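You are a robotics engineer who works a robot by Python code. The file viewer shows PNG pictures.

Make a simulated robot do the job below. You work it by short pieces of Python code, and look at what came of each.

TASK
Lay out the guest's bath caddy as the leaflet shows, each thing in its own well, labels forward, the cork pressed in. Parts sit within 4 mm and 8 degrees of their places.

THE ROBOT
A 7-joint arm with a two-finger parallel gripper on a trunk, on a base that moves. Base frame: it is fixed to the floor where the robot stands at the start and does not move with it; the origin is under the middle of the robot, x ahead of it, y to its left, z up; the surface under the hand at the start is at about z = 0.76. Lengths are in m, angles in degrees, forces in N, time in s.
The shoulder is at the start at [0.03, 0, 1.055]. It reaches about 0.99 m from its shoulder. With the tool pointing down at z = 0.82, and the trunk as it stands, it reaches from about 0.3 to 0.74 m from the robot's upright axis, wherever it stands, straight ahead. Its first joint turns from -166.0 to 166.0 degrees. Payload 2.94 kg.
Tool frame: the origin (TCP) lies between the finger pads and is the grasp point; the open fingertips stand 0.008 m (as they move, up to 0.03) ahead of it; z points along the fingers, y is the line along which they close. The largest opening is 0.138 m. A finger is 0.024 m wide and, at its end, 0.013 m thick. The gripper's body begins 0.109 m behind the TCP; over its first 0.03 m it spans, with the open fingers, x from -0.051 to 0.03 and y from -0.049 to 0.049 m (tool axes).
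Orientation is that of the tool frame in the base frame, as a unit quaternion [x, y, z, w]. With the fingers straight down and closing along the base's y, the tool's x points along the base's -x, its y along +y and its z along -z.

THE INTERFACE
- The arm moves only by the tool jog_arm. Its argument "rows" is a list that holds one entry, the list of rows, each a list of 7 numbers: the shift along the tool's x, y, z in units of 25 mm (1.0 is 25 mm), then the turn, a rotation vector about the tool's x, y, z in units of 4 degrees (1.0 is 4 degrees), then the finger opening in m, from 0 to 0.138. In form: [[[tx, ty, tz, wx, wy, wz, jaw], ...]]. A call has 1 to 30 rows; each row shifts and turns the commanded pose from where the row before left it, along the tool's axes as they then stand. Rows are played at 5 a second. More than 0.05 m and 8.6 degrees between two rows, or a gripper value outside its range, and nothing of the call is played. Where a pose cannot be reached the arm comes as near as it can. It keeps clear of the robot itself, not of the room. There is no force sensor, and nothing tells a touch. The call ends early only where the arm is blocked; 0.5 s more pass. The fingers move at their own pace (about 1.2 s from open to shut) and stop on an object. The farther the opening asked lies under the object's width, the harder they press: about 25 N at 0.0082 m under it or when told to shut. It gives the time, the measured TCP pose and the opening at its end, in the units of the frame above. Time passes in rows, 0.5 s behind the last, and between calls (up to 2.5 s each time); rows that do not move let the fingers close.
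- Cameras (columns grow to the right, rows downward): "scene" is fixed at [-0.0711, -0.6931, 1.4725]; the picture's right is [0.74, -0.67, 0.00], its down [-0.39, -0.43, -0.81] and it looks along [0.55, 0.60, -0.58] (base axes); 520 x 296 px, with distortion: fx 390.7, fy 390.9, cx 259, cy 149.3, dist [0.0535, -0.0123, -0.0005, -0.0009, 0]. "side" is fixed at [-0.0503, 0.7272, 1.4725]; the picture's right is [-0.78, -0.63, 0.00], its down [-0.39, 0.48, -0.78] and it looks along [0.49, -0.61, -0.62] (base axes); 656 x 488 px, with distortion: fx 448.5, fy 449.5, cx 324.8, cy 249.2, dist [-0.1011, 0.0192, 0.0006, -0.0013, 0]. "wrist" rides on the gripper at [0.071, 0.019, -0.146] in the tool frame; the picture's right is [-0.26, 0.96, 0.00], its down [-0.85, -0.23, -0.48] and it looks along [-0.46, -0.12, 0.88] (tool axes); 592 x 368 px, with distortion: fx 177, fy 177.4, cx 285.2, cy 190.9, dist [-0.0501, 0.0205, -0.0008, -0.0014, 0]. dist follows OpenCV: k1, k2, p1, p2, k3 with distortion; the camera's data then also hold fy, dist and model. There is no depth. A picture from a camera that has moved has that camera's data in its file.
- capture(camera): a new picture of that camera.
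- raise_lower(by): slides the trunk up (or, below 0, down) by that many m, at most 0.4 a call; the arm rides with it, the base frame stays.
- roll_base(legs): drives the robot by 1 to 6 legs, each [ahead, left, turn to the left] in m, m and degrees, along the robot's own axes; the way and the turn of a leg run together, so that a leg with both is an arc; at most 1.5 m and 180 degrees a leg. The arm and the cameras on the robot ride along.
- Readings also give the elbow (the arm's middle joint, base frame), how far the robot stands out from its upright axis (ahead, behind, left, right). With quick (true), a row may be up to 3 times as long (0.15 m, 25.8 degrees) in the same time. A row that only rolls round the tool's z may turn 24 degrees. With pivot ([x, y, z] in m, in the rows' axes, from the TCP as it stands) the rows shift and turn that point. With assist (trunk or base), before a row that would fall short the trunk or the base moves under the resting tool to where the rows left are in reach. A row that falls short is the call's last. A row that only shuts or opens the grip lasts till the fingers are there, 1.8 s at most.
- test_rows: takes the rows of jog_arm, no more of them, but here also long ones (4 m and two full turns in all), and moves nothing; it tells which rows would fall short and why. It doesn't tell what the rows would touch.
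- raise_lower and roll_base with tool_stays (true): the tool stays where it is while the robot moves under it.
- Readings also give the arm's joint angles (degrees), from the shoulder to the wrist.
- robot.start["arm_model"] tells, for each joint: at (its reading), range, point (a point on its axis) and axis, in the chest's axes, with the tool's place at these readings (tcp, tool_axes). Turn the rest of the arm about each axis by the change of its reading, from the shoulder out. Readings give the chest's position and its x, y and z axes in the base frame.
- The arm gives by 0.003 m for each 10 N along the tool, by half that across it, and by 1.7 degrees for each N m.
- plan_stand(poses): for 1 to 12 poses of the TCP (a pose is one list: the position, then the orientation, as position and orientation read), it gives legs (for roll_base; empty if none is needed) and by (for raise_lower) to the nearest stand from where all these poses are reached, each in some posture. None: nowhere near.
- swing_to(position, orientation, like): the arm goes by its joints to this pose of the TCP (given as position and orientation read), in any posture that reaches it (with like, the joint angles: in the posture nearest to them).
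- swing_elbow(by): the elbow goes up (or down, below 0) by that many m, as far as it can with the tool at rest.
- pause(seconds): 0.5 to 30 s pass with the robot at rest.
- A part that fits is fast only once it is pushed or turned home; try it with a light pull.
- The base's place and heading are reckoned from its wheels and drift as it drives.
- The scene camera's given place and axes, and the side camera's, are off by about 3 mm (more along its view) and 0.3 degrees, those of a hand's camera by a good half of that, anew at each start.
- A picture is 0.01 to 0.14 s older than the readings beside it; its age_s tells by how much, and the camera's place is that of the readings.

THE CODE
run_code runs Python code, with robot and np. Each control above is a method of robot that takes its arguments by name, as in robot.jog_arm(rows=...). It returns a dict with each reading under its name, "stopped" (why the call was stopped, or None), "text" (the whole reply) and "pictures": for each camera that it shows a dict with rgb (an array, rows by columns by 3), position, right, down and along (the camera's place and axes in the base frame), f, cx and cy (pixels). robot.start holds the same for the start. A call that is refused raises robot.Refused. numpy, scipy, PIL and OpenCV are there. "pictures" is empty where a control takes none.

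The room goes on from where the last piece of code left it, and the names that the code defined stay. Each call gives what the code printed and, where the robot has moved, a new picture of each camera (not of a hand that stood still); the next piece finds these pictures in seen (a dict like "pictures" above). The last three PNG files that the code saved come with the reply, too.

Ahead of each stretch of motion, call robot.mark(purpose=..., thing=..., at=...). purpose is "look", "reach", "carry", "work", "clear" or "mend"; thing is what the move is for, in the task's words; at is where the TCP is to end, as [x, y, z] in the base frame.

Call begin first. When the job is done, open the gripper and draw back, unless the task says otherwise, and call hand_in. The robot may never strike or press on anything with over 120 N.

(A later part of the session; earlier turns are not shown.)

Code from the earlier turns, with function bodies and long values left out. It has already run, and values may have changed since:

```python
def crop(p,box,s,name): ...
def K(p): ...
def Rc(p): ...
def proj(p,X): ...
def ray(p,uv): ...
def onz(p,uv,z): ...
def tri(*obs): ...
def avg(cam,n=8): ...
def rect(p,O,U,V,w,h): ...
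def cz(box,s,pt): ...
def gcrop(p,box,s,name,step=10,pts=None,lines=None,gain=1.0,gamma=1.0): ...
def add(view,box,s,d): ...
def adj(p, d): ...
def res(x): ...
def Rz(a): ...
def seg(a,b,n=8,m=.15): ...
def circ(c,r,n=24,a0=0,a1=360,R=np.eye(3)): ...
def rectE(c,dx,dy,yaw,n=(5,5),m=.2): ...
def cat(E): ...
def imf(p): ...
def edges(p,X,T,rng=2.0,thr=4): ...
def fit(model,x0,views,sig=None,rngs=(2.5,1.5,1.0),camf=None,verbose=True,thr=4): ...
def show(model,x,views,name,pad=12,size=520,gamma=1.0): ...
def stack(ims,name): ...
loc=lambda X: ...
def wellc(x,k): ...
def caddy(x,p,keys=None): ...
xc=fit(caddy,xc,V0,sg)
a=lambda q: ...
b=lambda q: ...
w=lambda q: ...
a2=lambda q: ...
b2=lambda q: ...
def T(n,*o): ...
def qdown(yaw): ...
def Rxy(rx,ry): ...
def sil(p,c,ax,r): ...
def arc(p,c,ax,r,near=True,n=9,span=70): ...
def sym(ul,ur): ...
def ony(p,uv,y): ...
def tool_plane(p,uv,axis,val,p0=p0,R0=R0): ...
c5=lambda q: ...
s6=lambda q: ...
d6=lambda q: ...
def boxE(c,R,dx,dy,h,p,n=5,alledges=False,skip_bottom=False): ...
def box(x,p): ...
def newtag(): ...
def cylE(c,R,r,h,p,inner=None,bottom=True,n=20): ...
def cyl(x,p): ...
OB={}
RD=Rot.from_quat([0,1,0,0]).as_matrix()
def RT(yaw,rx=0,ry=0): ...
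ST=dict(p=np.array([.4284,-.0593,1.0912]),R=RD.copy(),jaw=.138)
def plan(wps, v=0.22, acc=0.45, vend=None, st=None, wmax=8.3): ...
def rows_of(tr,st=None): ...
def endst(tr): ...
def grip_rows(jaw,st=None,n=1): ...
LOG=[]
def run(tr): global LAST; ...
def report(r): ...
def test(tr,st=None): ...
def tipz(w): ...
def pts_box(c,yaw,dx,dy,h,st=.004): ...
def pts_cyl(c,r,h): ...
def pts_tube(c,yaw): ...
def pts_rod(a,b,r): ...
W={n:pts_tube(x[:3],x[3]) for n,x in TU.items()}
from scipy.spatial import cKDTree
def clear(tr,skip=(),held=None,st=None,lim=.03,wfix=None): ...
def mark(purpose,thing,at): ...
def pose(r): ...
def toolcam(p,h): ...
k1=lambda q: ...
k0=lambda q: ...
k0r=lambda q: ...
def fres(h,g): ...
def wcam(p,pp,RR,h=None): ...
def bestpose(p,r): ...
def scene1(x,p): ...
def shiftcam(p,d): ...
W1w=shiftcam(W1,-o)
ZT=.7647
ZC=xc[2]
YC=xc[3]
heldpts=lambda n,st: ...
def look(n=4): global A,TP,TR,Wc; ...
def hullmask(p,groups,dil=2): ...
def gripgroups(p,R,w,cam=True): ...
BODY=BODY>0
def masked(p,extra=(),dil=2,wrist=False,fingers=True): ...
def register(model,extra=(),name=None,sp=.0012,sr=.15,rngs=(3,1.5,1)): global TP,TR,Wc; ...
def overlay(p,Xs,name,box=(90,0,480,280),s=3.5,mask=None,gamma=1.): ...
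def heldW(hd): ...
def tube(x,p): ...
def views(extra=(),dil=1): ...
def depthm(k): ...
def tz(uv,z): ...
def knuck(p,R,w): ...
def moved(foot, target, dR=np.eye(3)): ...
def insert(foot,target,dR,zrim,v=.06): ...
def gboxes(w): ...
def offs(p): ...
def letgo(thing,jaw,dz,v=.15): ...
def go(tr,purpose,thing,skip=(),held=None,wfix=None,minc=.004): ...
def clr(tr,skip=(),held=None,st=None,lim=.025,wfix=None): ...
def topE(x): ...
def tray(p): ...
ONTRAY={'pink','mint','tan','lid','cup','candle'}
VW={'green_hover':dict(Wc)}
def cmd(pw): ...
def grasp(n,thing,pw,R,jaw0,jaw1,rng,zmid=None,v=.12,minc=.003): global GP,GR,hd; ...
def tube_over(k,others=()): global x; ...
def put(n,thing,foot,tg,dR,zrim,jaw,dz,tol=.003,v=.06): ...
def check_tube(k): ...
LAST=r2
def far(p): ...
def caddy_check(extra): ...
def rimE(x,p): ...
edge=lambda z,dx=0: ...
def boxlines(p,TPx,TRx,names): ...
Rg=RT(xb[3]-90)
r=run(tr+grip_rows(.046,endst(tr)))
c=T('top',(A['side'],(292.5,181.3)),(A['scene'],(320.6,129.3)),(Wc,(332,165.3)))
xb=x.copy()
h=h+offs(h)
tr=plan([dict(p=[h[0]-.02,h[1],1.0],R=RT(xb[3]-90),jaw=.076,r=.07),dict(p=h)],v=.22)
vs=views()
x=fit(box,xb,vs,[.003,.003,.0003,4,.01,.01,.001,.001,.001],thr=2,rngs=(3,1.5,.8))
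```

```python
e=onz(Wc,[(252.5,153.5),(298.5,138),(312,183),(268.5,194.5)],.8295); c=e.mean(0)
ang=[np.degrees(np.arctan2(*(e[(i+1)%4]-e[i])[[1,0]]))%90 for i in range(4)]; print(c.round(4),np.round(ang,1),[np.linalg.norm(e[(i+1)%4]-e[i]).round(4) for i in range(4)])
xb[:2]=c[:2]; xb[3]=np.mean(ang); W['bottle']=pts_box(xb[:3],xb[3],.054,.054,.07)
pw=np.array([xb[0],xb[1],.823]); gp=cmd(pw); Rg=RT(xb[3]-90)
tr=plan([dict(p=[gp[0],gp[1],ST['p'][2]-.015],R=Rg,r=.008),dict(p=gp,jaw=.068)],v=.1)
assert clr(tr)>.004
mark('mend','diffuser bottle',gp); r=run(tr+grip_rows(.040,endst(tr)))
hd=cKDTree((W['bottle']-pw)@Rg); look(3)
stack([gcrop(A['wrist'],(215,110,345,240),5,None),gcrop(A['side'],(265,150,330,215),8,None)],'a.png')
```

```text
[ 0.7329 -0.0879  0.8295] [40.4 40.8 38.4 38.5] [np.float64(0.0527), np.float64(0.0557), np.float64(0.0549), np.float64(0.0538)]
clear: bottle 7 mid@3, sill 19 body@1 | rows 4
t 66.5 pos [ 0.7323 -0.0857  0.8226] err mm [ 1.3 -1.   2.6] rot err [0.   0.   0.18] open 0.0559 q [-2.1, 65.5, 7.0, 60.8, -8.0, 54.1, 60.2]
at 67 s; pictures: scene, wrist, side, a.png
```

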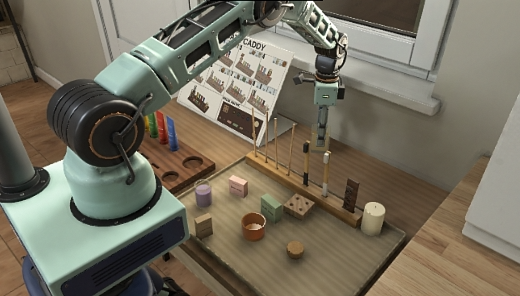

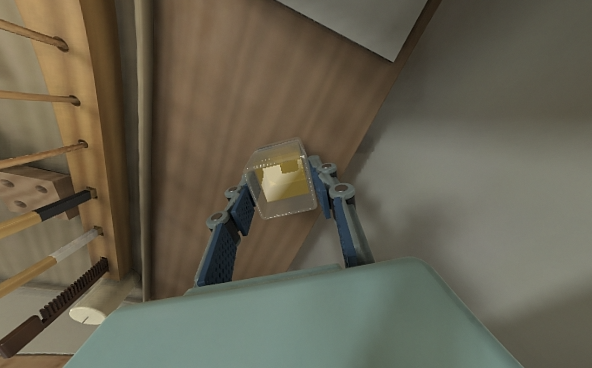

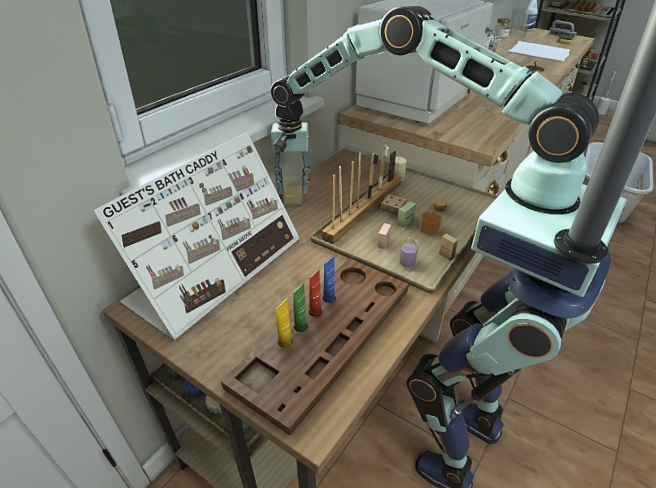

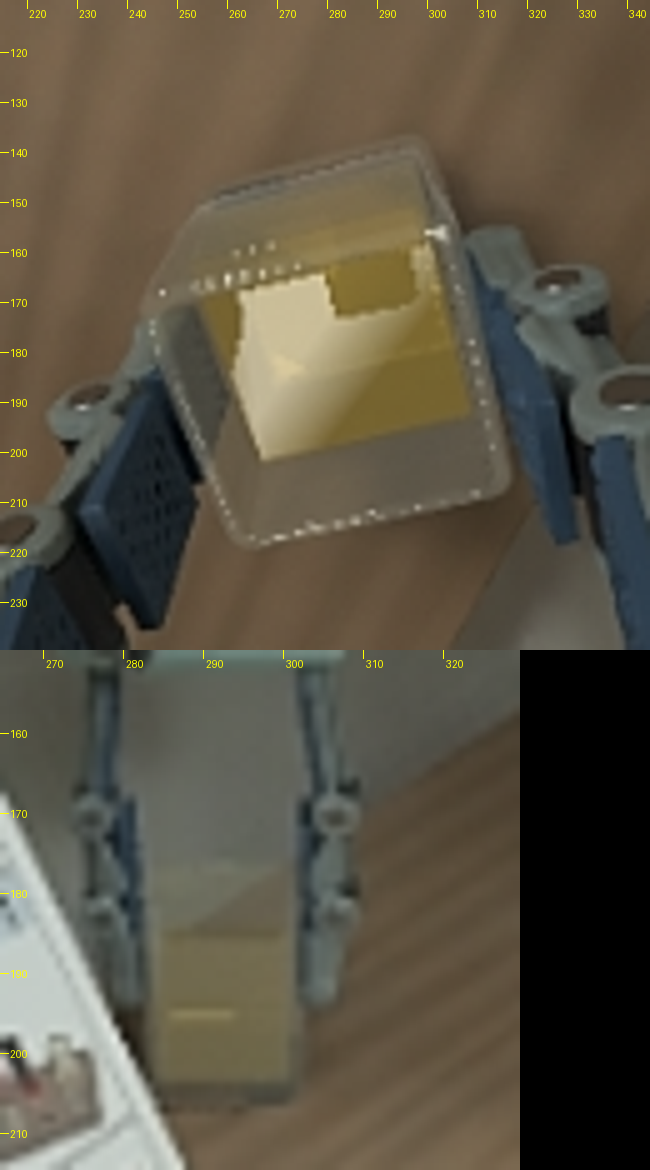

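```python
p=ST['p']
r=go(plan([dict(p=p+[-.003,0,.04],r=.025),dict(p=[.685,-.085,1.05],r=.07),dict(p=[.60,-.07,1.05])],v=.18,acc=.3),'carry','diffuser bottle',skip=['bottle'],held=hd,wfix=.056)
assert r['opening']>.054
t=wellc(xc,'Q'); mark('carry','diffuser bottle',t+[0,0,.052])
r2=robot.roll_base(legs=[[-.06,.15,0]]); print(r2['text'])
```

```text
clear: sill 19 body@0 | rows 12
t 69.3 pos [ 0.5993 -0.0699  1.0517] err mm [-0.7  0.1  1.7] rot err [0.   0.   0.18] open 0.0559 q [-1.3, 26.7, 9.9, 92.3, -5.1, 61.4, 63.1]
clock: 71.5
position: [0.5401, 0.0792, 1.051]
orientation: [0.425, 0.905, 0.0, 0.0]
opening: 0.0559
joint angles: [-1.3, 26.8, 9.9, 92.2, -5.1, 61.5, 63.1]
elbow: [0.2244, 0.0107, 1.4615]
trunk travel left (down, up): [-0.374, 0.08]
robot x, y, heading: [0.0032, 0.0002, 0.3]
stands out: [0.595, 0.283, 0.283, 0.283]
chest position: [0.0017, 0.0016, 1.1544]
chest axes: [[1.0, 0.0031, -0.0002], [-0.0031, 1.0, -0.0001], [0.0002, 0.0001, 1.0]]
at 72 s; pictures: scene, wrist, side
```

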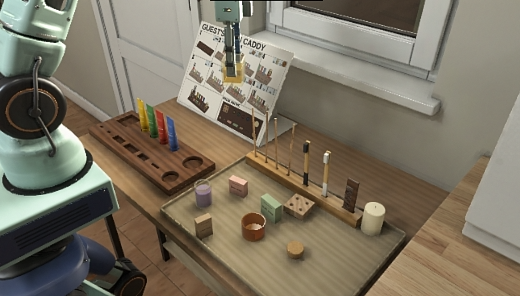

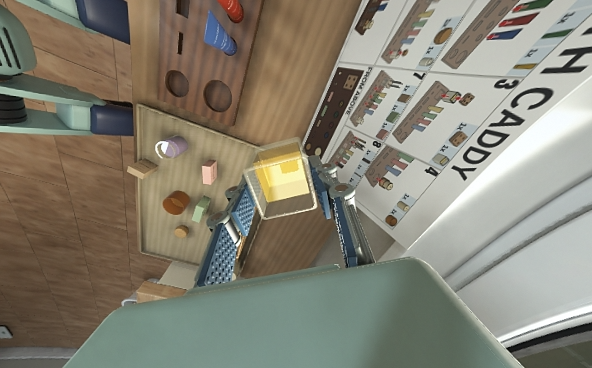

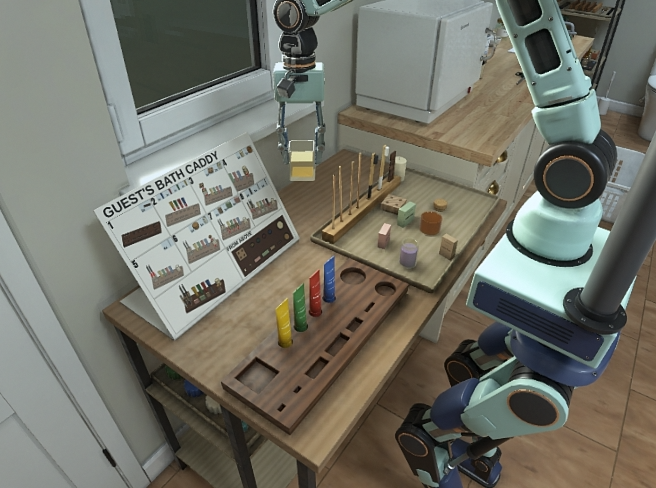

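```python
LAST=r2; OFF=np.array([0,.0035,-.003]); look(3)
pm,Rm=bestpose(A['wrist'],LAST); ST['p']=pm.copy()
hd=cKDTree(pts_box([0,0,-.006],0,.056,.056,.07))
register(lambda p:tray(p)+caddy(xc,p),[W[n] for n in ('blue','red','green','yellow')]+[heldW(hd)],None,sp=.004,sr=.4,rngs=(5,3,1.5,1))
d=ST['p']-TP; OFF=OFF+(d-offs(TP)); print(OFF)
t=wellc(xc,'Q'); hov=t+offs(t)+[0,0,.010+.064]
go(plan([dict(p=[.44,.33,1.01],r=.1),dict(p=[hov[0]+.003,hov[1],.96],R=RT(YC-90),r=.05),dict(p=hov)],v=.2,acc=.35),'carry','diffuser bottle',skip=['bottle'],held=hd,wfix=.056)
TUB=['yellow','green','red','blue']
look(); register(lambda p:caddy(xc,p),[heldW(hd)]+[W[n] for n in TUB])
vs=views([W[n] for n in TUB]); c0=TP+TR@[0,0,.064]; newtag()
x=fit(box,np.r_[c0,YC,0,0,.056,.056,.07],vs,[.002,.0005,.001,.7,.5,.5,.0003,.0003,.0007],thr=2); print(((x[:3]-t)*1e3).round(1),x[3:].round(4),'TP-well',((TP-t)*1e3).round(1))
stack([show(box,x,vs[:2],None,size=450,pad=10),show(box,x,vs[2:],None,size=900,pad=14)],'a.png')
```

```text
view 0 n 157 / 394 med|d| 0.15;
 register shift mm [-0.4  1.3 -0.5] deg [ 0.1  -0.05 -0.01] | cmd - world [ 0.4  2.2 -2.5] rot [-0.05  0.01 -0.17]
[ 0.00039721  0.00353373 -0.00297719]
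clear: yellow/held 24 @10, caddy/held 10 @14 | rows 15
t 74.9 pos [0.3589 0.4201 0.8562] err mm [-1.2 -0.5 -0.5] rot err [ 0.01 -0.16  0.48] open 0.0559 q [-47.9, 46.3, 5.5, 94.6, -6.4, 39.2, 142.4]
 view 0 n 40 / 274 med|d| 0.21;
 register shift mm [-0.5  3.2 -1.5] deg [ 0.11  0.   -0.1 ] | cmd - world [ 1.5  1.2 -0.7] rot [-0.12  0.12 -0.38]
 view 0 n 21 / 45 med|d| 0.25; view 1 n 22 / 45 med|d| 0.20; view 2 n 24 / 35 med|d| 0.10;
[-1.1  0.2  8.5] [ 4.4576  0.5256 -0.2856  0.0556  0.0557  0.0691] TP-well [-1.1  0.1 72.6]
at 75 s; pictures: scene, wrist, side, a.png
```

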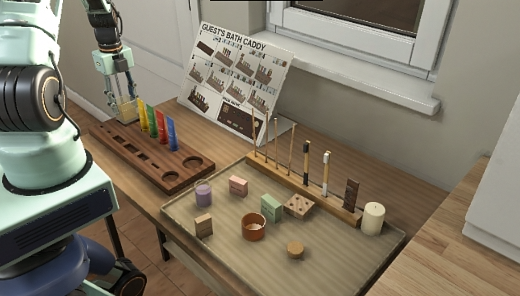

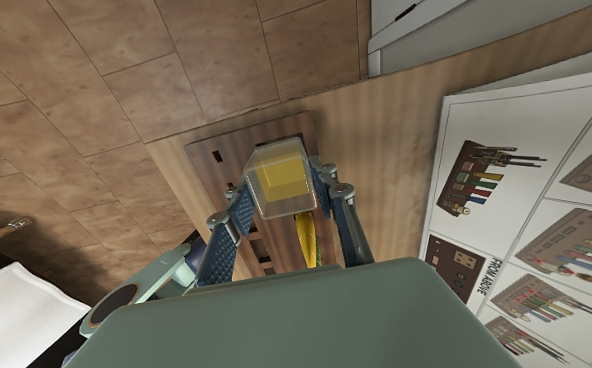

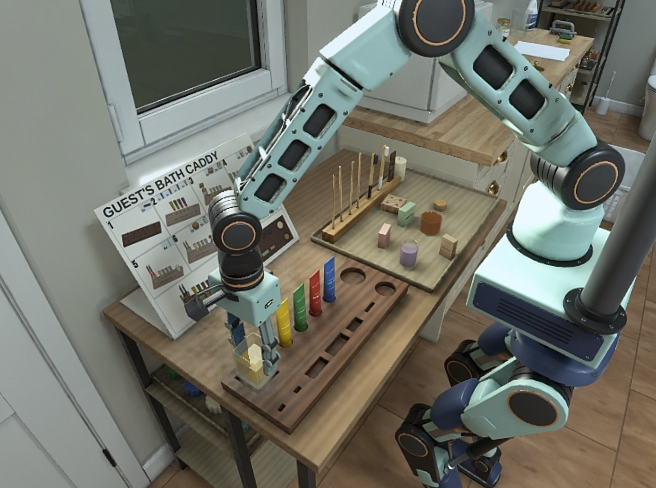

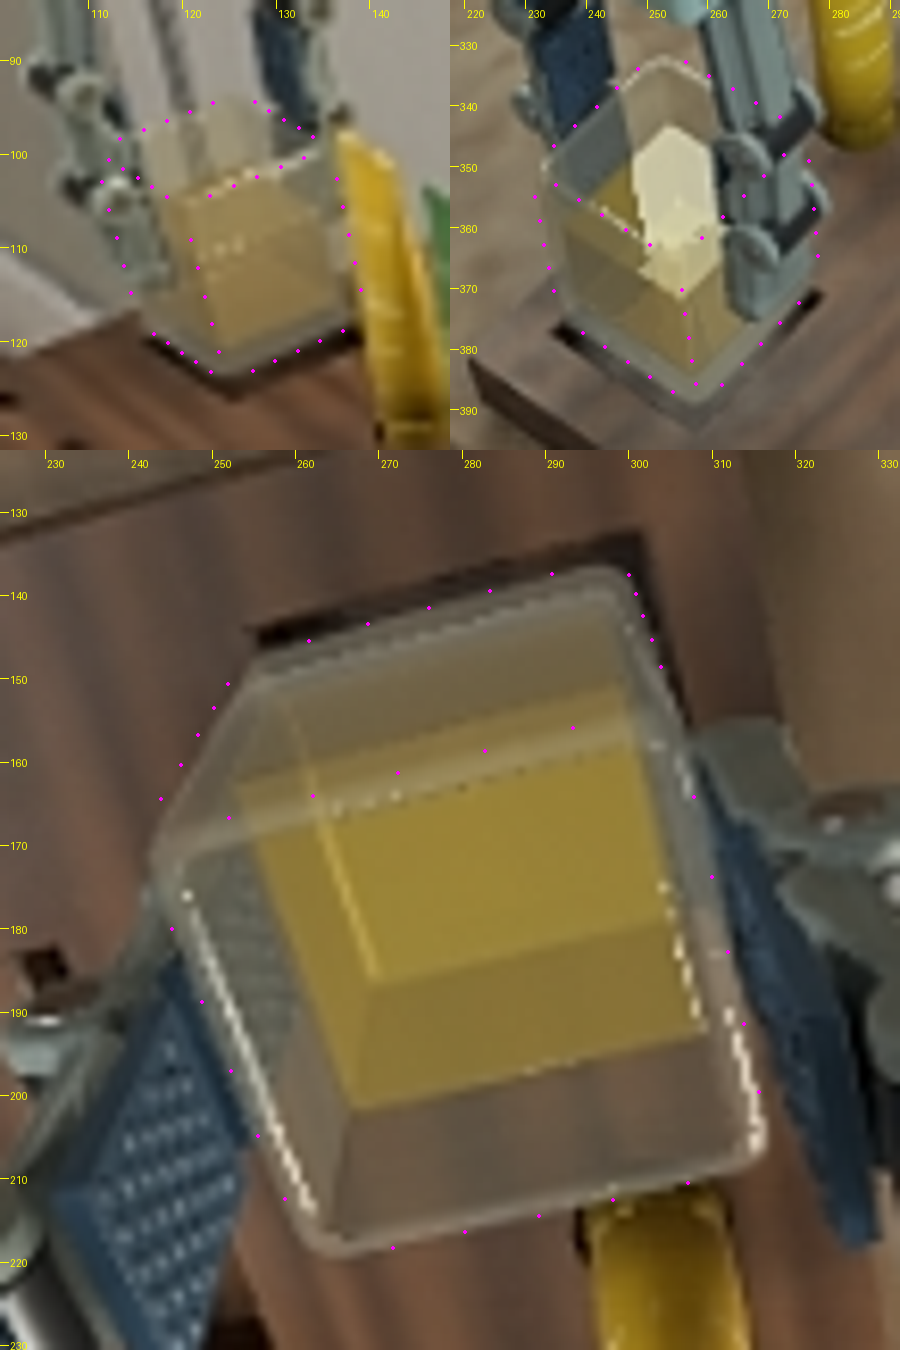

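```python
e=onz(Wc,[(254.3,143.8),(301.6,132.0)],ZC); el=((e-t)@Rz(YC))*1e3; print(el.round(1))
assert abs(el[:,0].mean())<1 and abs(el[:,1].mean()-29.2)<1.0
tg=t-[0,0,.0135]
put('bottle','diffuser bottle',x[:3],tg,Rz(YC-x[3]),ZC,None,0,v=.04,tol=.004)
look(3); stack([gcrop(A['wrist'],(225,115,335,230),5,None),gcrop(A['side'],(220,335,295,405),8,None)],'a.png')
```

```text
[[-28.7  30.4   0. ]
 [ 30.3  29.5   0. ]]
t 76.1 pos [0.3607 0.42   0.8344] err mm [-0.5 -0.3 -0.3] rot err [ 0.   -0.16  0.47] open 0.0559 q [-48.2, 48.7, 4.9, 94.3, -6.3, 37.2, 142.8]
at 76 s; pictures: scene, wrist, side, a.png
```

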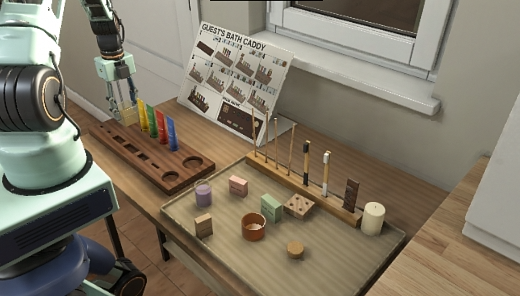

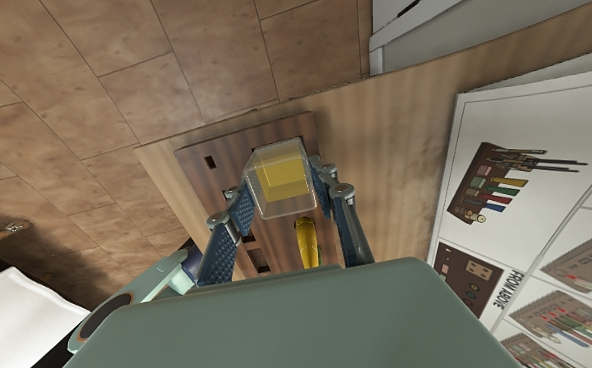

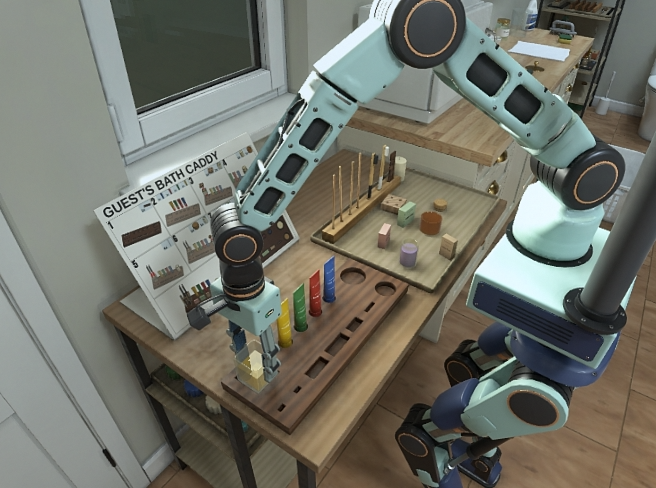

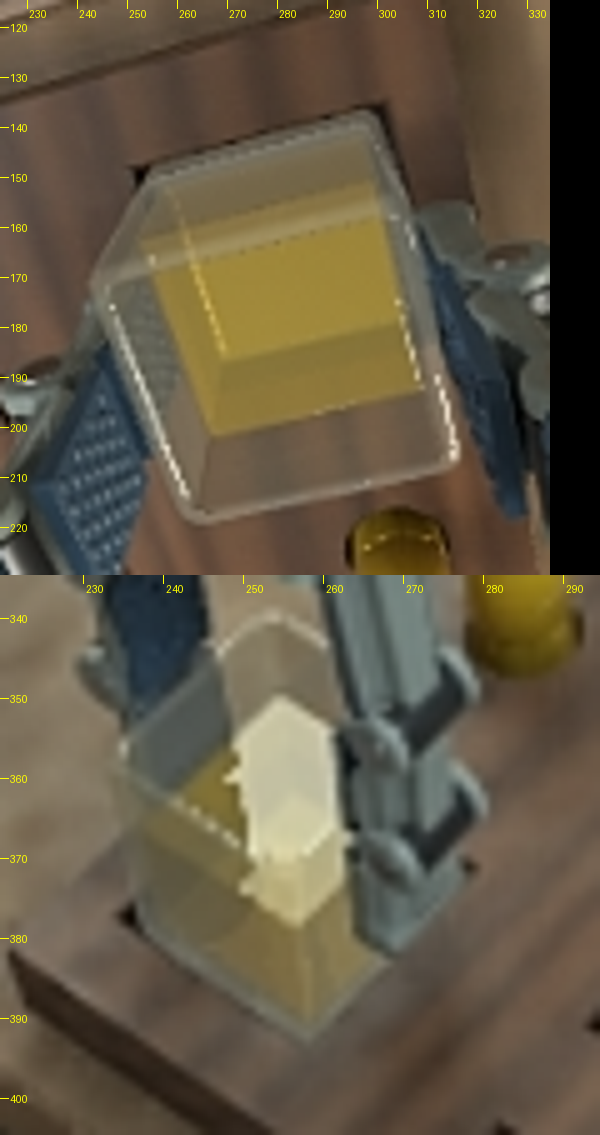

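```python
letgo('diffuser bottle',.072,.055)
W['bottle']=pts_box(t-[0,0,.0145],YC,.056,.056,.07)
look(4); VW['over_bottle']=dict(Wc)
xl=OB['lid'].copy(); newtag()
ims=[show(box,xl,[VW['red_hover'],VW['blue_hover'],VW['green_hover']],None,size=480,pad=8,gamma=.7)]
stack(ims,'a.png')
for tilt in (0,8,12):
    Rg=Rz(xl[3])@Rxy(0,-tilt)@RD; pw=np.array([xl[0],xl[1],.7785])-Rg[:,2]*.0285
    st=dict(p=pw+offs(pw)+[0,0,.04],R=Rg,jaw=.068); print(tilt,end=' '); clr(plan([dict(p=pw+offs(pw))],st=st),st=st,skip=['lid'])
```

```text
t 77.7 pos [0.3596 0.4201 0.8906] err mm [-1.6 -0.2  0.9] rot err [-0.07 -0.25  0.06] open 0.0725 q [-46.9, 42.6, 6.6, 94.8, -6.8, 42.8, 143.6]
0 clear: black 0 plug@1, white 0 plug@1 | rows 3
8 clear: white 11 plug@2, black 17 plug@2, mint 23 mid@2 | rows 3
12 clear: mint 20 mid@2, white 21 plug@2 | rows 3
at 78 s; pictures: scene, wrist, side, a.png
```

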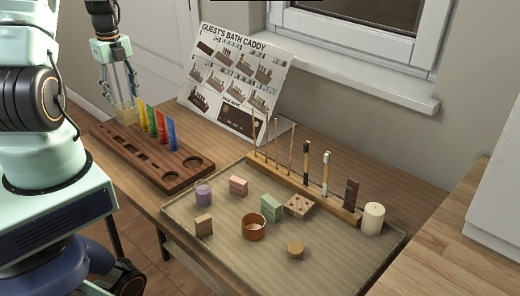

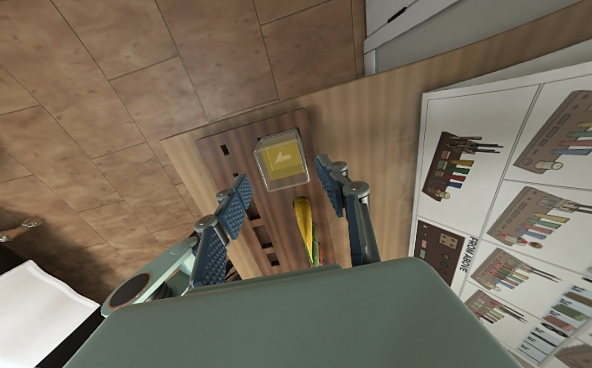

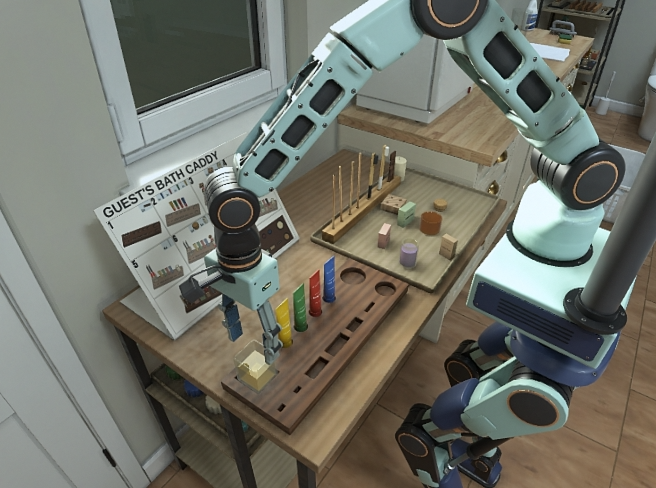

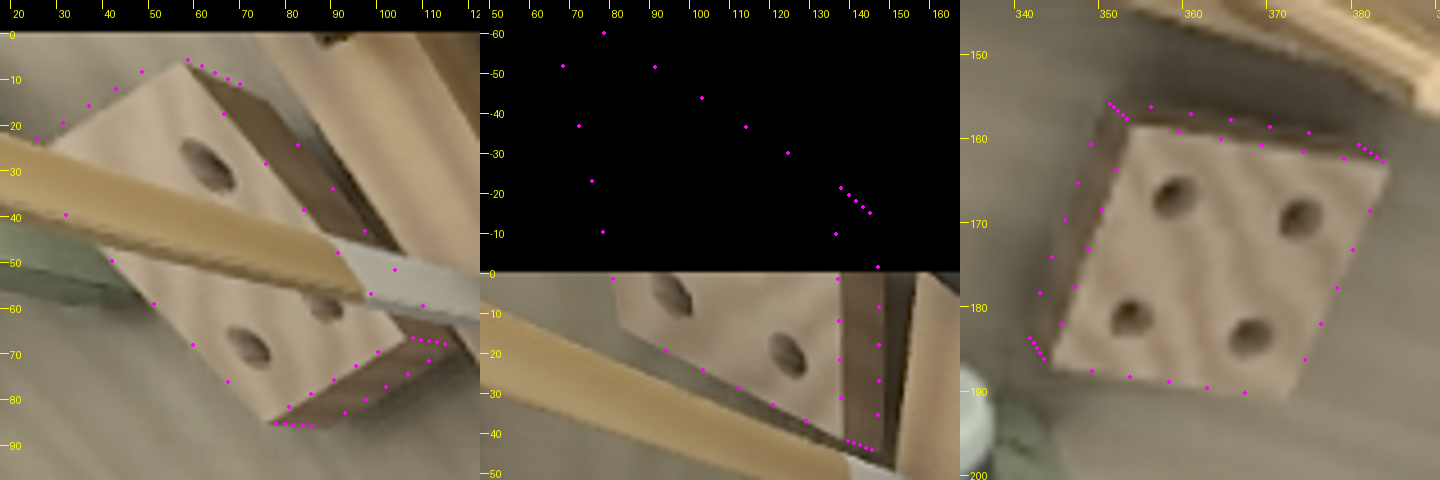

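```python
OFF=np.array([.0005,.0035,-.002])
LEAN=Rxy(0,-10); Rg=Rz(xl[3])@LEAN@RD; pw=np.array([xl[0],xl[1],.777])-Rg[:,2]*.0285; h=pw+offs(pw)+[0,0,.04]
go(plan([dict(p=[.36,.40,.965],r=.05),dict(p=[.40,.10,.975],r=.12),dict(p=[h[0]-.015,h[1]+.01,.94],R=Rg,r=.07),dict(p=h)],v=.24),'reach','diffuser lid')
look(); register(lambda p:tray(p),[W['black'],W['white']],None,sp=.0015,sr=.15)
def lidE(x,p):
    R=Rxy(x[4],x[5])@Rz(x[3]); c=np.array(x[:3]); E=boxE(c,R,x[6],x[7],x[8],p,n=6)
    return E+[circ(c+R@np.array([sx*x[9],sy*x[9],x[8]]),x[10],10,R=R) for sx in(1,-1) for sy in(1,-1)]
vs=views([W['black'],W['white']]); newtag()
x=fit(lidE,np.r_[xl[:2],.772,xl[3],0,0,.056,.056,.018,.014,.004],vs+[W1w,VW['green_hover']],[.002,.002,.002,2,.01,.01,.001,.001,.002,.001,.001]); print(x.round(4))
stack([show(lidE,x,vs[2:],None,size=700,pad=14)],'a.png')
```

```text
clear:  | rows 19
t 82.0 pos [ 0.4765 -0.2334  0.8421] err mm [ 1.8  0.8 -1.1] rot err [-0.15 -0.15  0.19] open 0.0725 q [43.0, 42.7, 14.3, 109.2, -8.0, 21.8, -35.4]
 view 0 n 80 / 120 med|d| 0.15;
 register shift mm [-2.2  0.6 -0.3] deg [0.15 0.12 0.1 ] | cmd - world [ 0.4  2.1 -0.3] rot [ 0.05  0.   -0.35]
 view 0 n 75 / 94 med|d| 0.14; view 1 n 65 / 94 med|d| 0.17; view 2 n 81 / 82 med|d| 0.12; view 3 n 42 / 82 med|d| 0.13; view 4 n 91 / 94 med|d| 0.13;
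[ 0.4788 -0.2365  0.7733  9.1121 -0.0002  0.0001  0.0563  0.0562  0.0172  0.014   0.0046]
at 82 s; pictures: scene, wrist, side, a.png
```

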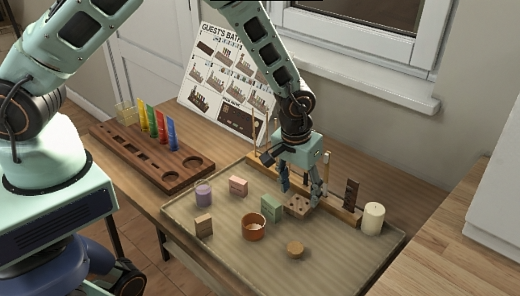

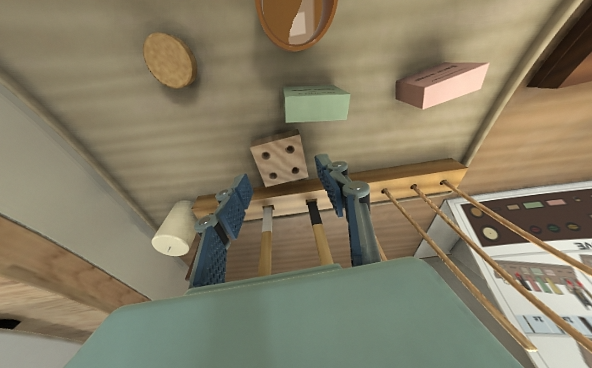

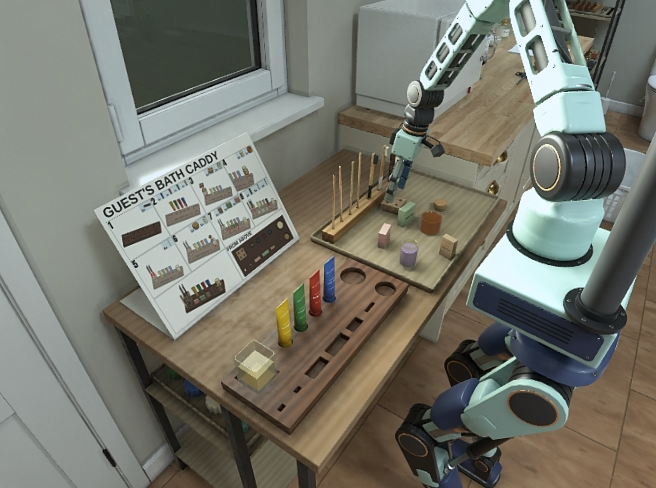

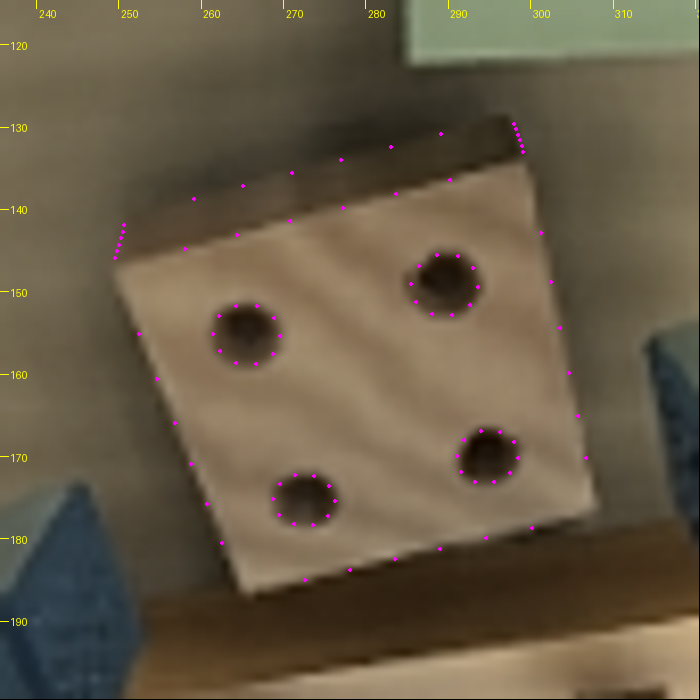

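```python
VW['lid_hover']=dict(Wc); xl=x.copy(); OB['lid']=xl[:9]
W['lid']=np.r_[pts_box(xl[:3],xl[3],.056,.056,.0172),pts_box([xl[0],xl[1],ZT],xl[3],.048,.048,.008)]
Rg=Rz(xl[3])@LEAN@RD; pw=np.array([xl[0],xl[1],.778])-Rg[:,2]*.0285
grasp('lid','diffuser lid',pw,Rg,.068,.044,(.053,.058),zmid=ST['p'][2]-.012)
ONTRAY.discard('lid'); lid_in_tool=Rg.T@(xl[:3]-pw)
t=wellc(xc,'Q'); Rp=Rz(YC)@LEAN@RD; ZR=.8405
hov=np.array([t[0],t[1],ZR+.0175])-Rp@lid_in_tool; hov=hov+offs(hov); p=ST['p']
go(plan([dict(p=p+[-.004,0,.06],r=.04,R=Rg),dict(p=[.42,-.05,.94],r=.12),dict(p=[.37,.2,.975],r=.1),dict(p=[hov[0],hov[1]+.002,.975],R=Rp,r=.05),dict(p=hov)],v=.24),'carry','diffuser lid',skip=['lid'],held=hd,wfix=.056)
look(); register(lambda p:caddy(xc,p),[heldW(hd),W['bottle']]+[W[n] for n in TUB])
vs=views([W[n] for n in TUB]); c0=TP+TR@lid_in_tool; newtag()
x=fit(lidE,np.r_[c0,YC,0,0,xl[6:]],vs,[.002,.001,.002,1,1,1,.0001,.0001,.0003,.0001,.0002]); print(((x[:3]-t)*1e3).round(1),x[3:6].round(2),'expected',((c0-t)*1e3).round(1))
stack([show(lidE,x,vs[:2],None,size=450,pad=14),show(lidE,x,vs[2:],None,size=900,pad=30)],'a.png')
```

```text
clear: white 17 plug@2, mint 22 mid@2, black 23 plug@2 | rows 3
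t 83.4 pos [ 0.4743 -0.235   0.8048] err mm [-0.   0.1 -1. ] rot err [-0.13 -0.02  0.32] open 0.056 q [42.0, 47.5, 12.7, 108.2, -8.7, 17.8, -35.0]
clear: mint 23 mid@0, mint/held 16 @2, black 23 plug@0, black/held 22 @0, white 17 plug@0, white/held 16 @0, rack/held 19 @0, yellow 20 mid@19, bottle/held 9 @19, bottle 20 tip@19 | rows 20
t 87.8 pos [0.3559 0.4193 0.8886] err mm [ 0.7 -0.9 -1. ] rot err [-0.04  0.    0.39] open 0.056 q [-46.3, 40.1, 13.0, 102.3, -28.9, 35.4, 74.9]
 view 0 n 151 / 274 med|d| 0.19;
 register shift mm [-1.7  2.9  0.1] deg [0.13 0.03 0.  ] | cmd - world [ 1.7  1.1 -0.8] rot [-0.11  0.09 -0.42]
 view 0 n 22 / 94 med|d| 0.22; view 1 n 44 / 94 med|d| 0.18; view 2 n 70 / 82 med|d| 0.11;
[-0.1 -0.  71.8] [ 4.16  0.09 -0.48] expected [-1.1  0.3 72.8]
at 88 s; pictures: scene, wrist, side, a.png
```

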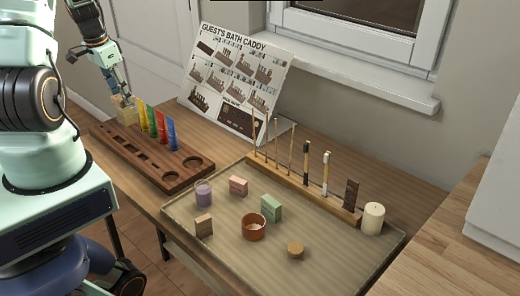

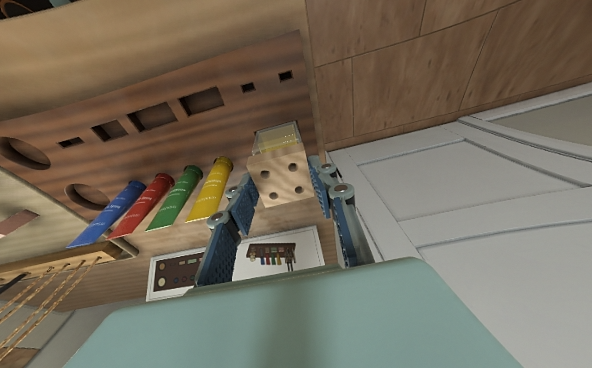

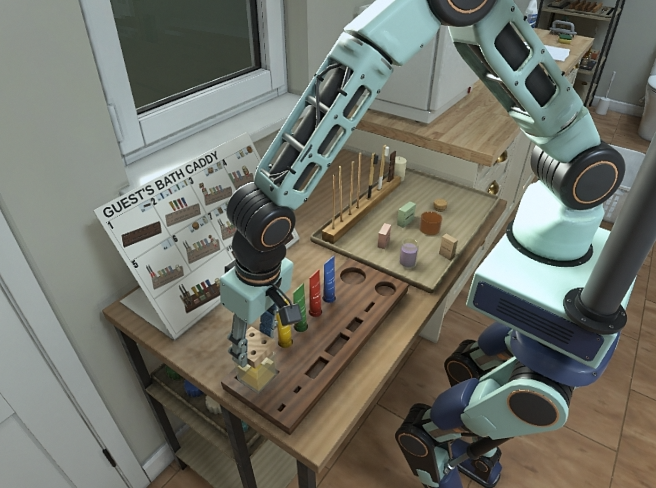

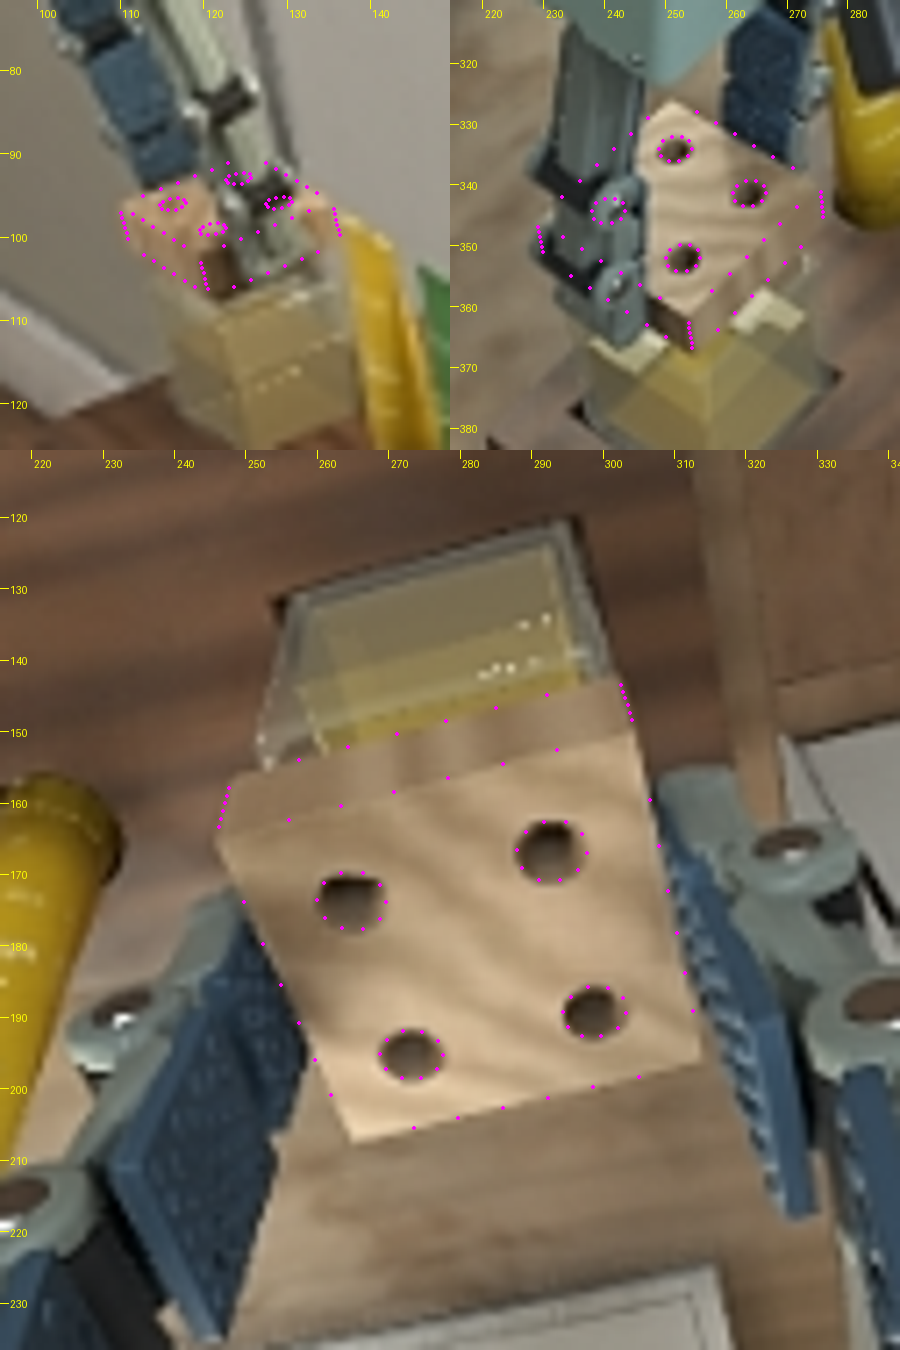

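```python
def regview(V,model,groups,sp=.002,sr=.002):
    base=dict(V); base['mask']=hullmask(V,groups,2)|BODY
    def cf(z,i): q=adj(base,z); return q
    z=fit(lambda z,p:model(p),np.zeros(6),[base],[sr]*3+[sp]*3,camf=cf,rngs=(3,1.5,1)); q=adj(V,z); return q
Vo=VW['over_bottle']; lp=LOG[-4]; 
Vo2=regview(Vo,lambda p:caddy(xc,p),[W['bottle']]+[W[n] for n in TUB]+gripgroups(lp[2]-offs(lp[2]),lp[3],.072,cam=False))
def botE(z,p): return rectE(np.array(z[:3])+[0,0,.07],z[4],z[4],z[3],n=(7,7),m=.2)
z=fit(botE,[t[0],t[1],.7705,YC,.056],[Vo2],[.001,.001,.0005,1,.0004],thr=2,rngs=(1.5,.8)); print(((z[:3]-t)*1e3).round(1),z[3:])
uv=np.r_[proj(Vo2,cat(botE(z,Vo2))[0]),proj(Vo2,cat(caddy(xc,Vo2,['Q']))[0])]
gcrop(Vo2,(240,115,325,200),9,'a.png',pts=uv)
def frontE(z,p):
    c=np.array([z[0],z[1],ZC]); R=Rz(YC); return [seg(c+R@[-.028,-.028,0],c+R@[-.028,.028,0],6,.2),seg(c+R@[-.0268,.0268,.005],c+R@[-.0268,.0268,.05],6,.1),seg(c+R@[-.0268,-.0268,.005],c+R@[-.0268,-.0268,.05],6,.1)]
z2=fit(lambda z,p:frontE(z,p)[1:],z[:2],[Wc],[.001,.001],thr=2,rngs=(1.5,.8)); print(((z2-t[:2])*1e3).round(1))
```

```text
view 0 n 71 / 274 med|d| 0.14;
 view 0 n 27 / 28 med|d| 0.14;
[ -0.1  -0.  -14.5] [3.92003797 0.05562438]
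 view 0 n 12 / 12 med|d| 0.08;
[-0.9  0.7]
at 88 s; pictures: a.png
```

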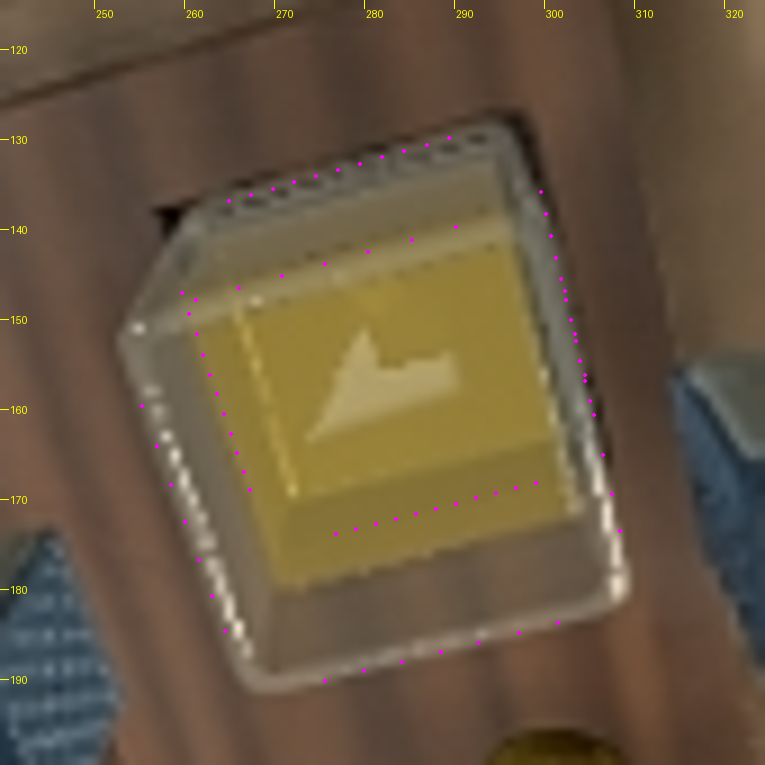

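```python
tg=np.array([t[0]-.0003,t[1]+.0002,ZR-.0007])
put('lid','diffuser lid',x[:3],tg,Rz(YC-x[3])@Rxy(-x[4]*.5,-x[5]*.5),ZR+.0085,None,0,v=.035,tol=.004)
look(); register(lambda p:caddy(xc,p),[heldW(hd),W['bottle']]+[W[n] for n in TUB])
vs=views([W[n] for n in TUB]); newtag()
x=fit(lidE,np.r_[tg,YC,0,0,xl[6:]],vs,[.002,.001,.003,1,2,2,.0001,.0001,.0003,.0001,.0002]); print(((x[:3]-tg)*1e3).round(1),x[3:6].round(2))
stack([gcrop(A['wrist'],(225,115,335,220),5,None),gcrop(A['side'],(220,325,295,400),7,None)],'a.png')
```

```text
t 88.9 pos [0.3563 0.4203 0.8772] err mm [ 1.1 -0.1  4.4] rot err [ 0.16 -0.22  0.12] open 0.056 q [-46.9, 41.6, 12.2, 102.0, -29.2, 34.2, 75.8]
Traceback (most recent call last):
  File "code54", line 3, in <module>
    put('lid','diffuser lid',x[:3],tg,Rz(YC-x[3])@Rxy(-x[4]*.5,-x[5]*.5),ZR+.0085,None,0,v=.035,tol=.004)
    ~~~^^^^^^^^^^^^^^^^^^^^^^^^^^^^^^^^^^^^^^^^^^^^^^^^^^^^^^^^^^^^^^^^^^^^^^^^^^^^^^^^^^^^^^^^^^^^^^^^^^
  File "code31", line 5, in put
    if r['stopped'] or e>tol: raise RuntimeError('not down: %.4f'%e)
                              ^^^^^^^^^^^^^^^^^^^^^^^^^^^^^^^^^^^^^^
RuntimeError: not down: 0.0044
at 89 s; pictures: scene, wrist, side
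```

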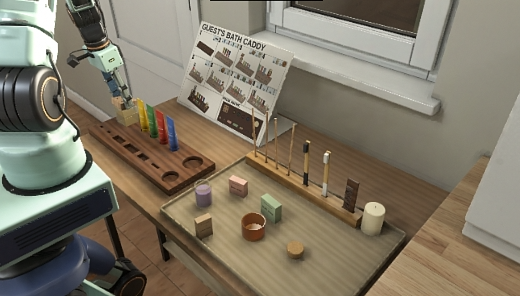

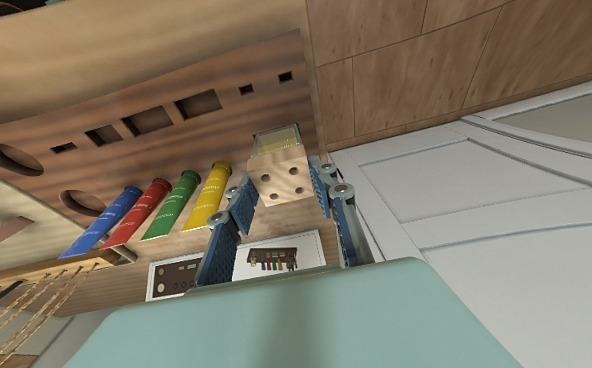

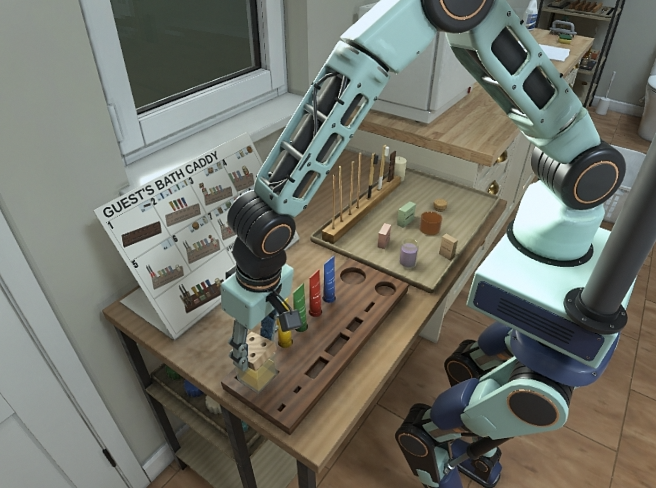

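```python
look(6); register(lambda p:caddy(xc,p),[heldW(hd),W['bottle']]+[W[n] for n in TUB])
vs=views([W[n] for n in TUB]); newtag(); c0=TP+TR@lid_in_tool
x=fit(lidE,np.r_[c0,YC,0,0,xl[6:]],vs,[.002,.001,.003,1,2,2,.0001,.0001,.0003,.0001,.0002]); print(((x[:3]-[t[0],t[1],ZR])*1e3).round(1),x[3:6].round(2),'in tool',(TR.T@(x[:3]-TP)).round(4),lid_in_tool.round(4))
stack([gcrop(A['wrist'],(235,115,325,215),8,None)],'a.png'); stack([gcrop(A['side'],(222,330,292,400),10,None,gamma=.8),gcrop(A['scene'],(103,88,148,130),15,None,gamma=.8)],'b.png')
```

```text
view 0 n 148 / 274 med|d| 0.18;
 register shift mm [-2.2  3.   1.1] deg [0.26 0.13 0.02] | cmd - world [ 1.9  1.  -7.4] rot [-0.37  0.15 -0.15]
 view 0 n 18 / 94 med|d| 0.14; view 1 n 43 / 94 med|d| 0.19; view 2 n 71 / 82 med|d| 0.15;
[-0.9  0.3  7. ] [ 3.79 -0.42  8.45] in tool [ 0.0003 -0.0005  0.0332] [ 0.0008 -0.      0.0331]
at 89 s; pictures: a.png, b.png
```

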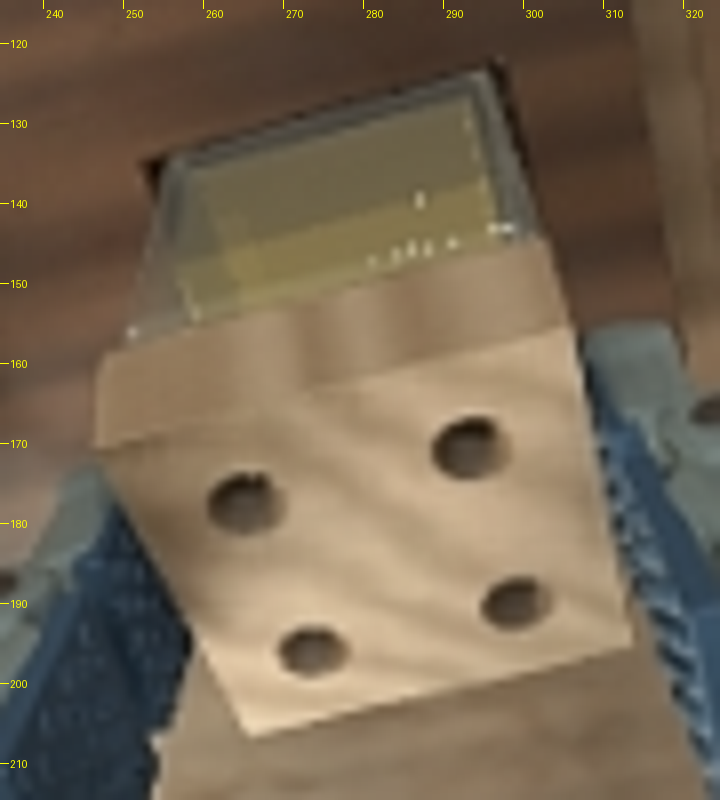

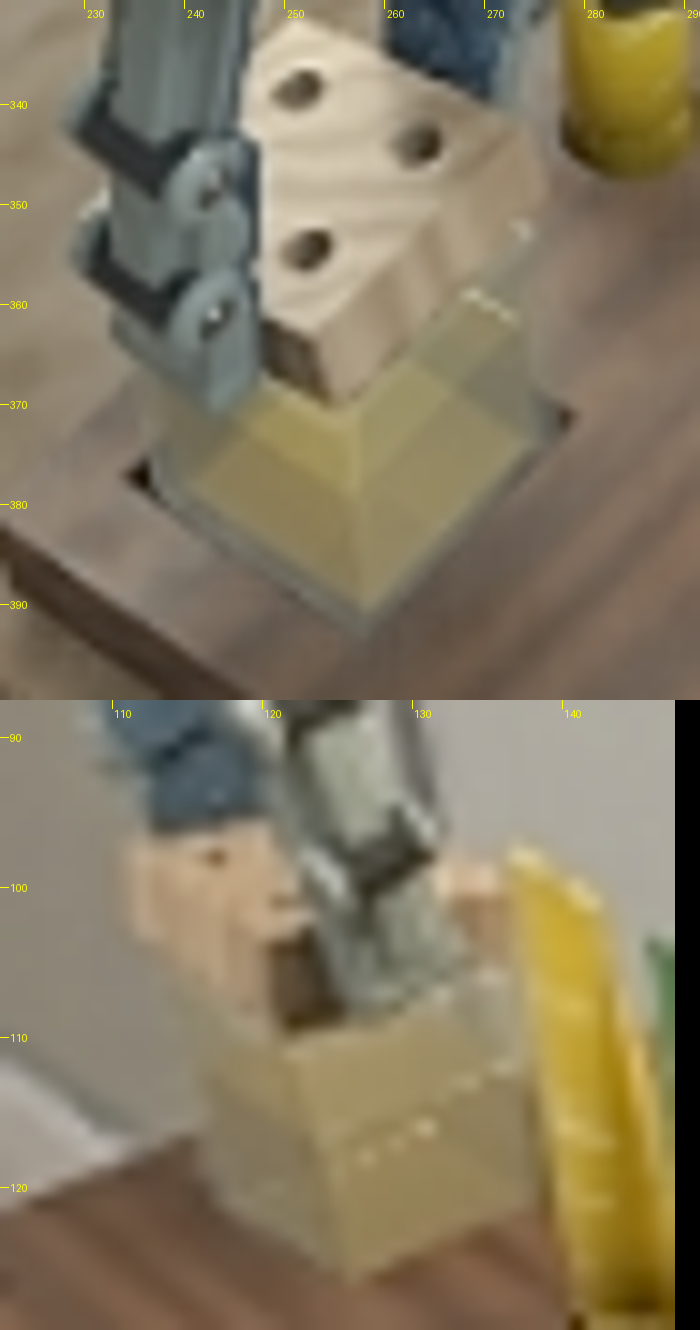

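```python
TPc=ST['p']-np.array([1.7,1.1,-.8])*1e-3   # where the hand would be without load
def at(foot,target,dR): return TP+(ST['p']-TPc)+(target+dR@(TP-foot))-TP, dR@ST['R']
f=x[:3]; dR=Rxy(0,-8.)
pa,_=at(f,f+[0,0,.0002],np.eye(3)); pb,_=at(f,f+[.0025,0,.0002],np.eye(3)); pb2,Rb=at(f,np.array([t[0]+.0012,t[1]+.0002,.8450]),Rxy(0,-2.5)); pc,Rc_=at(f,np.array([t[0]+.0003,t[1]+.0002,.8410]),dR)
tr=[(pa,ST['R'],.044),(pb,ST['R'],.044),(pb,ST['R'],.044),(pb2,Rb,.044),((pb2+pc)/2,Rxy(0,-5.2)@ST['R'],.044),(pc,Rc_,.044)]
print([((q[0]-ST['p'])*1e3).round(1) for q in tr]); mark('mend','diffuser lid',pc); r=run(tr)
look(6); register(lambda p:caddy(xc,p),[heldW(hd),W['bottle']]+[W[n] for n in TUB])
vs=views([W[n] for n in TUB]); newtag(); c0=TP+TR@lid_in_tool
x=fit(lidE,np.r_[c0,YC,0,1,xl[6:]],vs,[.002,.001,.003,1,2,3,.0001,.0001,.0003,.0001,.0002]); print(((x[:3]-[t[0],t[1],ZR])*1e3).round(1),x[3:6].round(2))
stack([gcrop(A['wrist'],(235,115,325,215),6,None),gcrop(A['side'],(222,330,292,400),7.7,None,gamma=.8)],'a.png')
```

```text
[array([-0.2,  0.1,  6.8]), array([2.3, 0.1, 6.8]), array([2.3, 0.1, 6.8]), array([0.5, 0. , 3.9]), array([-1.5,  0. ,  1.5]), array([-3.5,  0. , -0.9])]
t 90.3 pos [0.3516 0.4201 0.8742] err mm [-0.1 -0.4  2.3] rot err [ 0.21 -0.2   0.01] open 0.056 q [-58.3, 40.1, 2.3, 106.9, -37.3, 28.1, 88.7]
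 view 0 n 145 / 274 med|d| 0.22;
 register shift mm [-2.   2.1  0.1] deg [0.36 0.07 0.02] | cmd - world [ 2.7  1.6 -4.5] rot [-0.53  0.22 -0.05]
 view 0 n 21 / 94 med|d| 0.20; view 1 n 31 / 94 med|d| 0.34; view 2 n 72 / 82 med|d| 0.11;
[-1.1 -0.2  4.8] [ 3.67 -0.02  0.96]
at 90 s; pictures: scene, wrist, side, a.png
```

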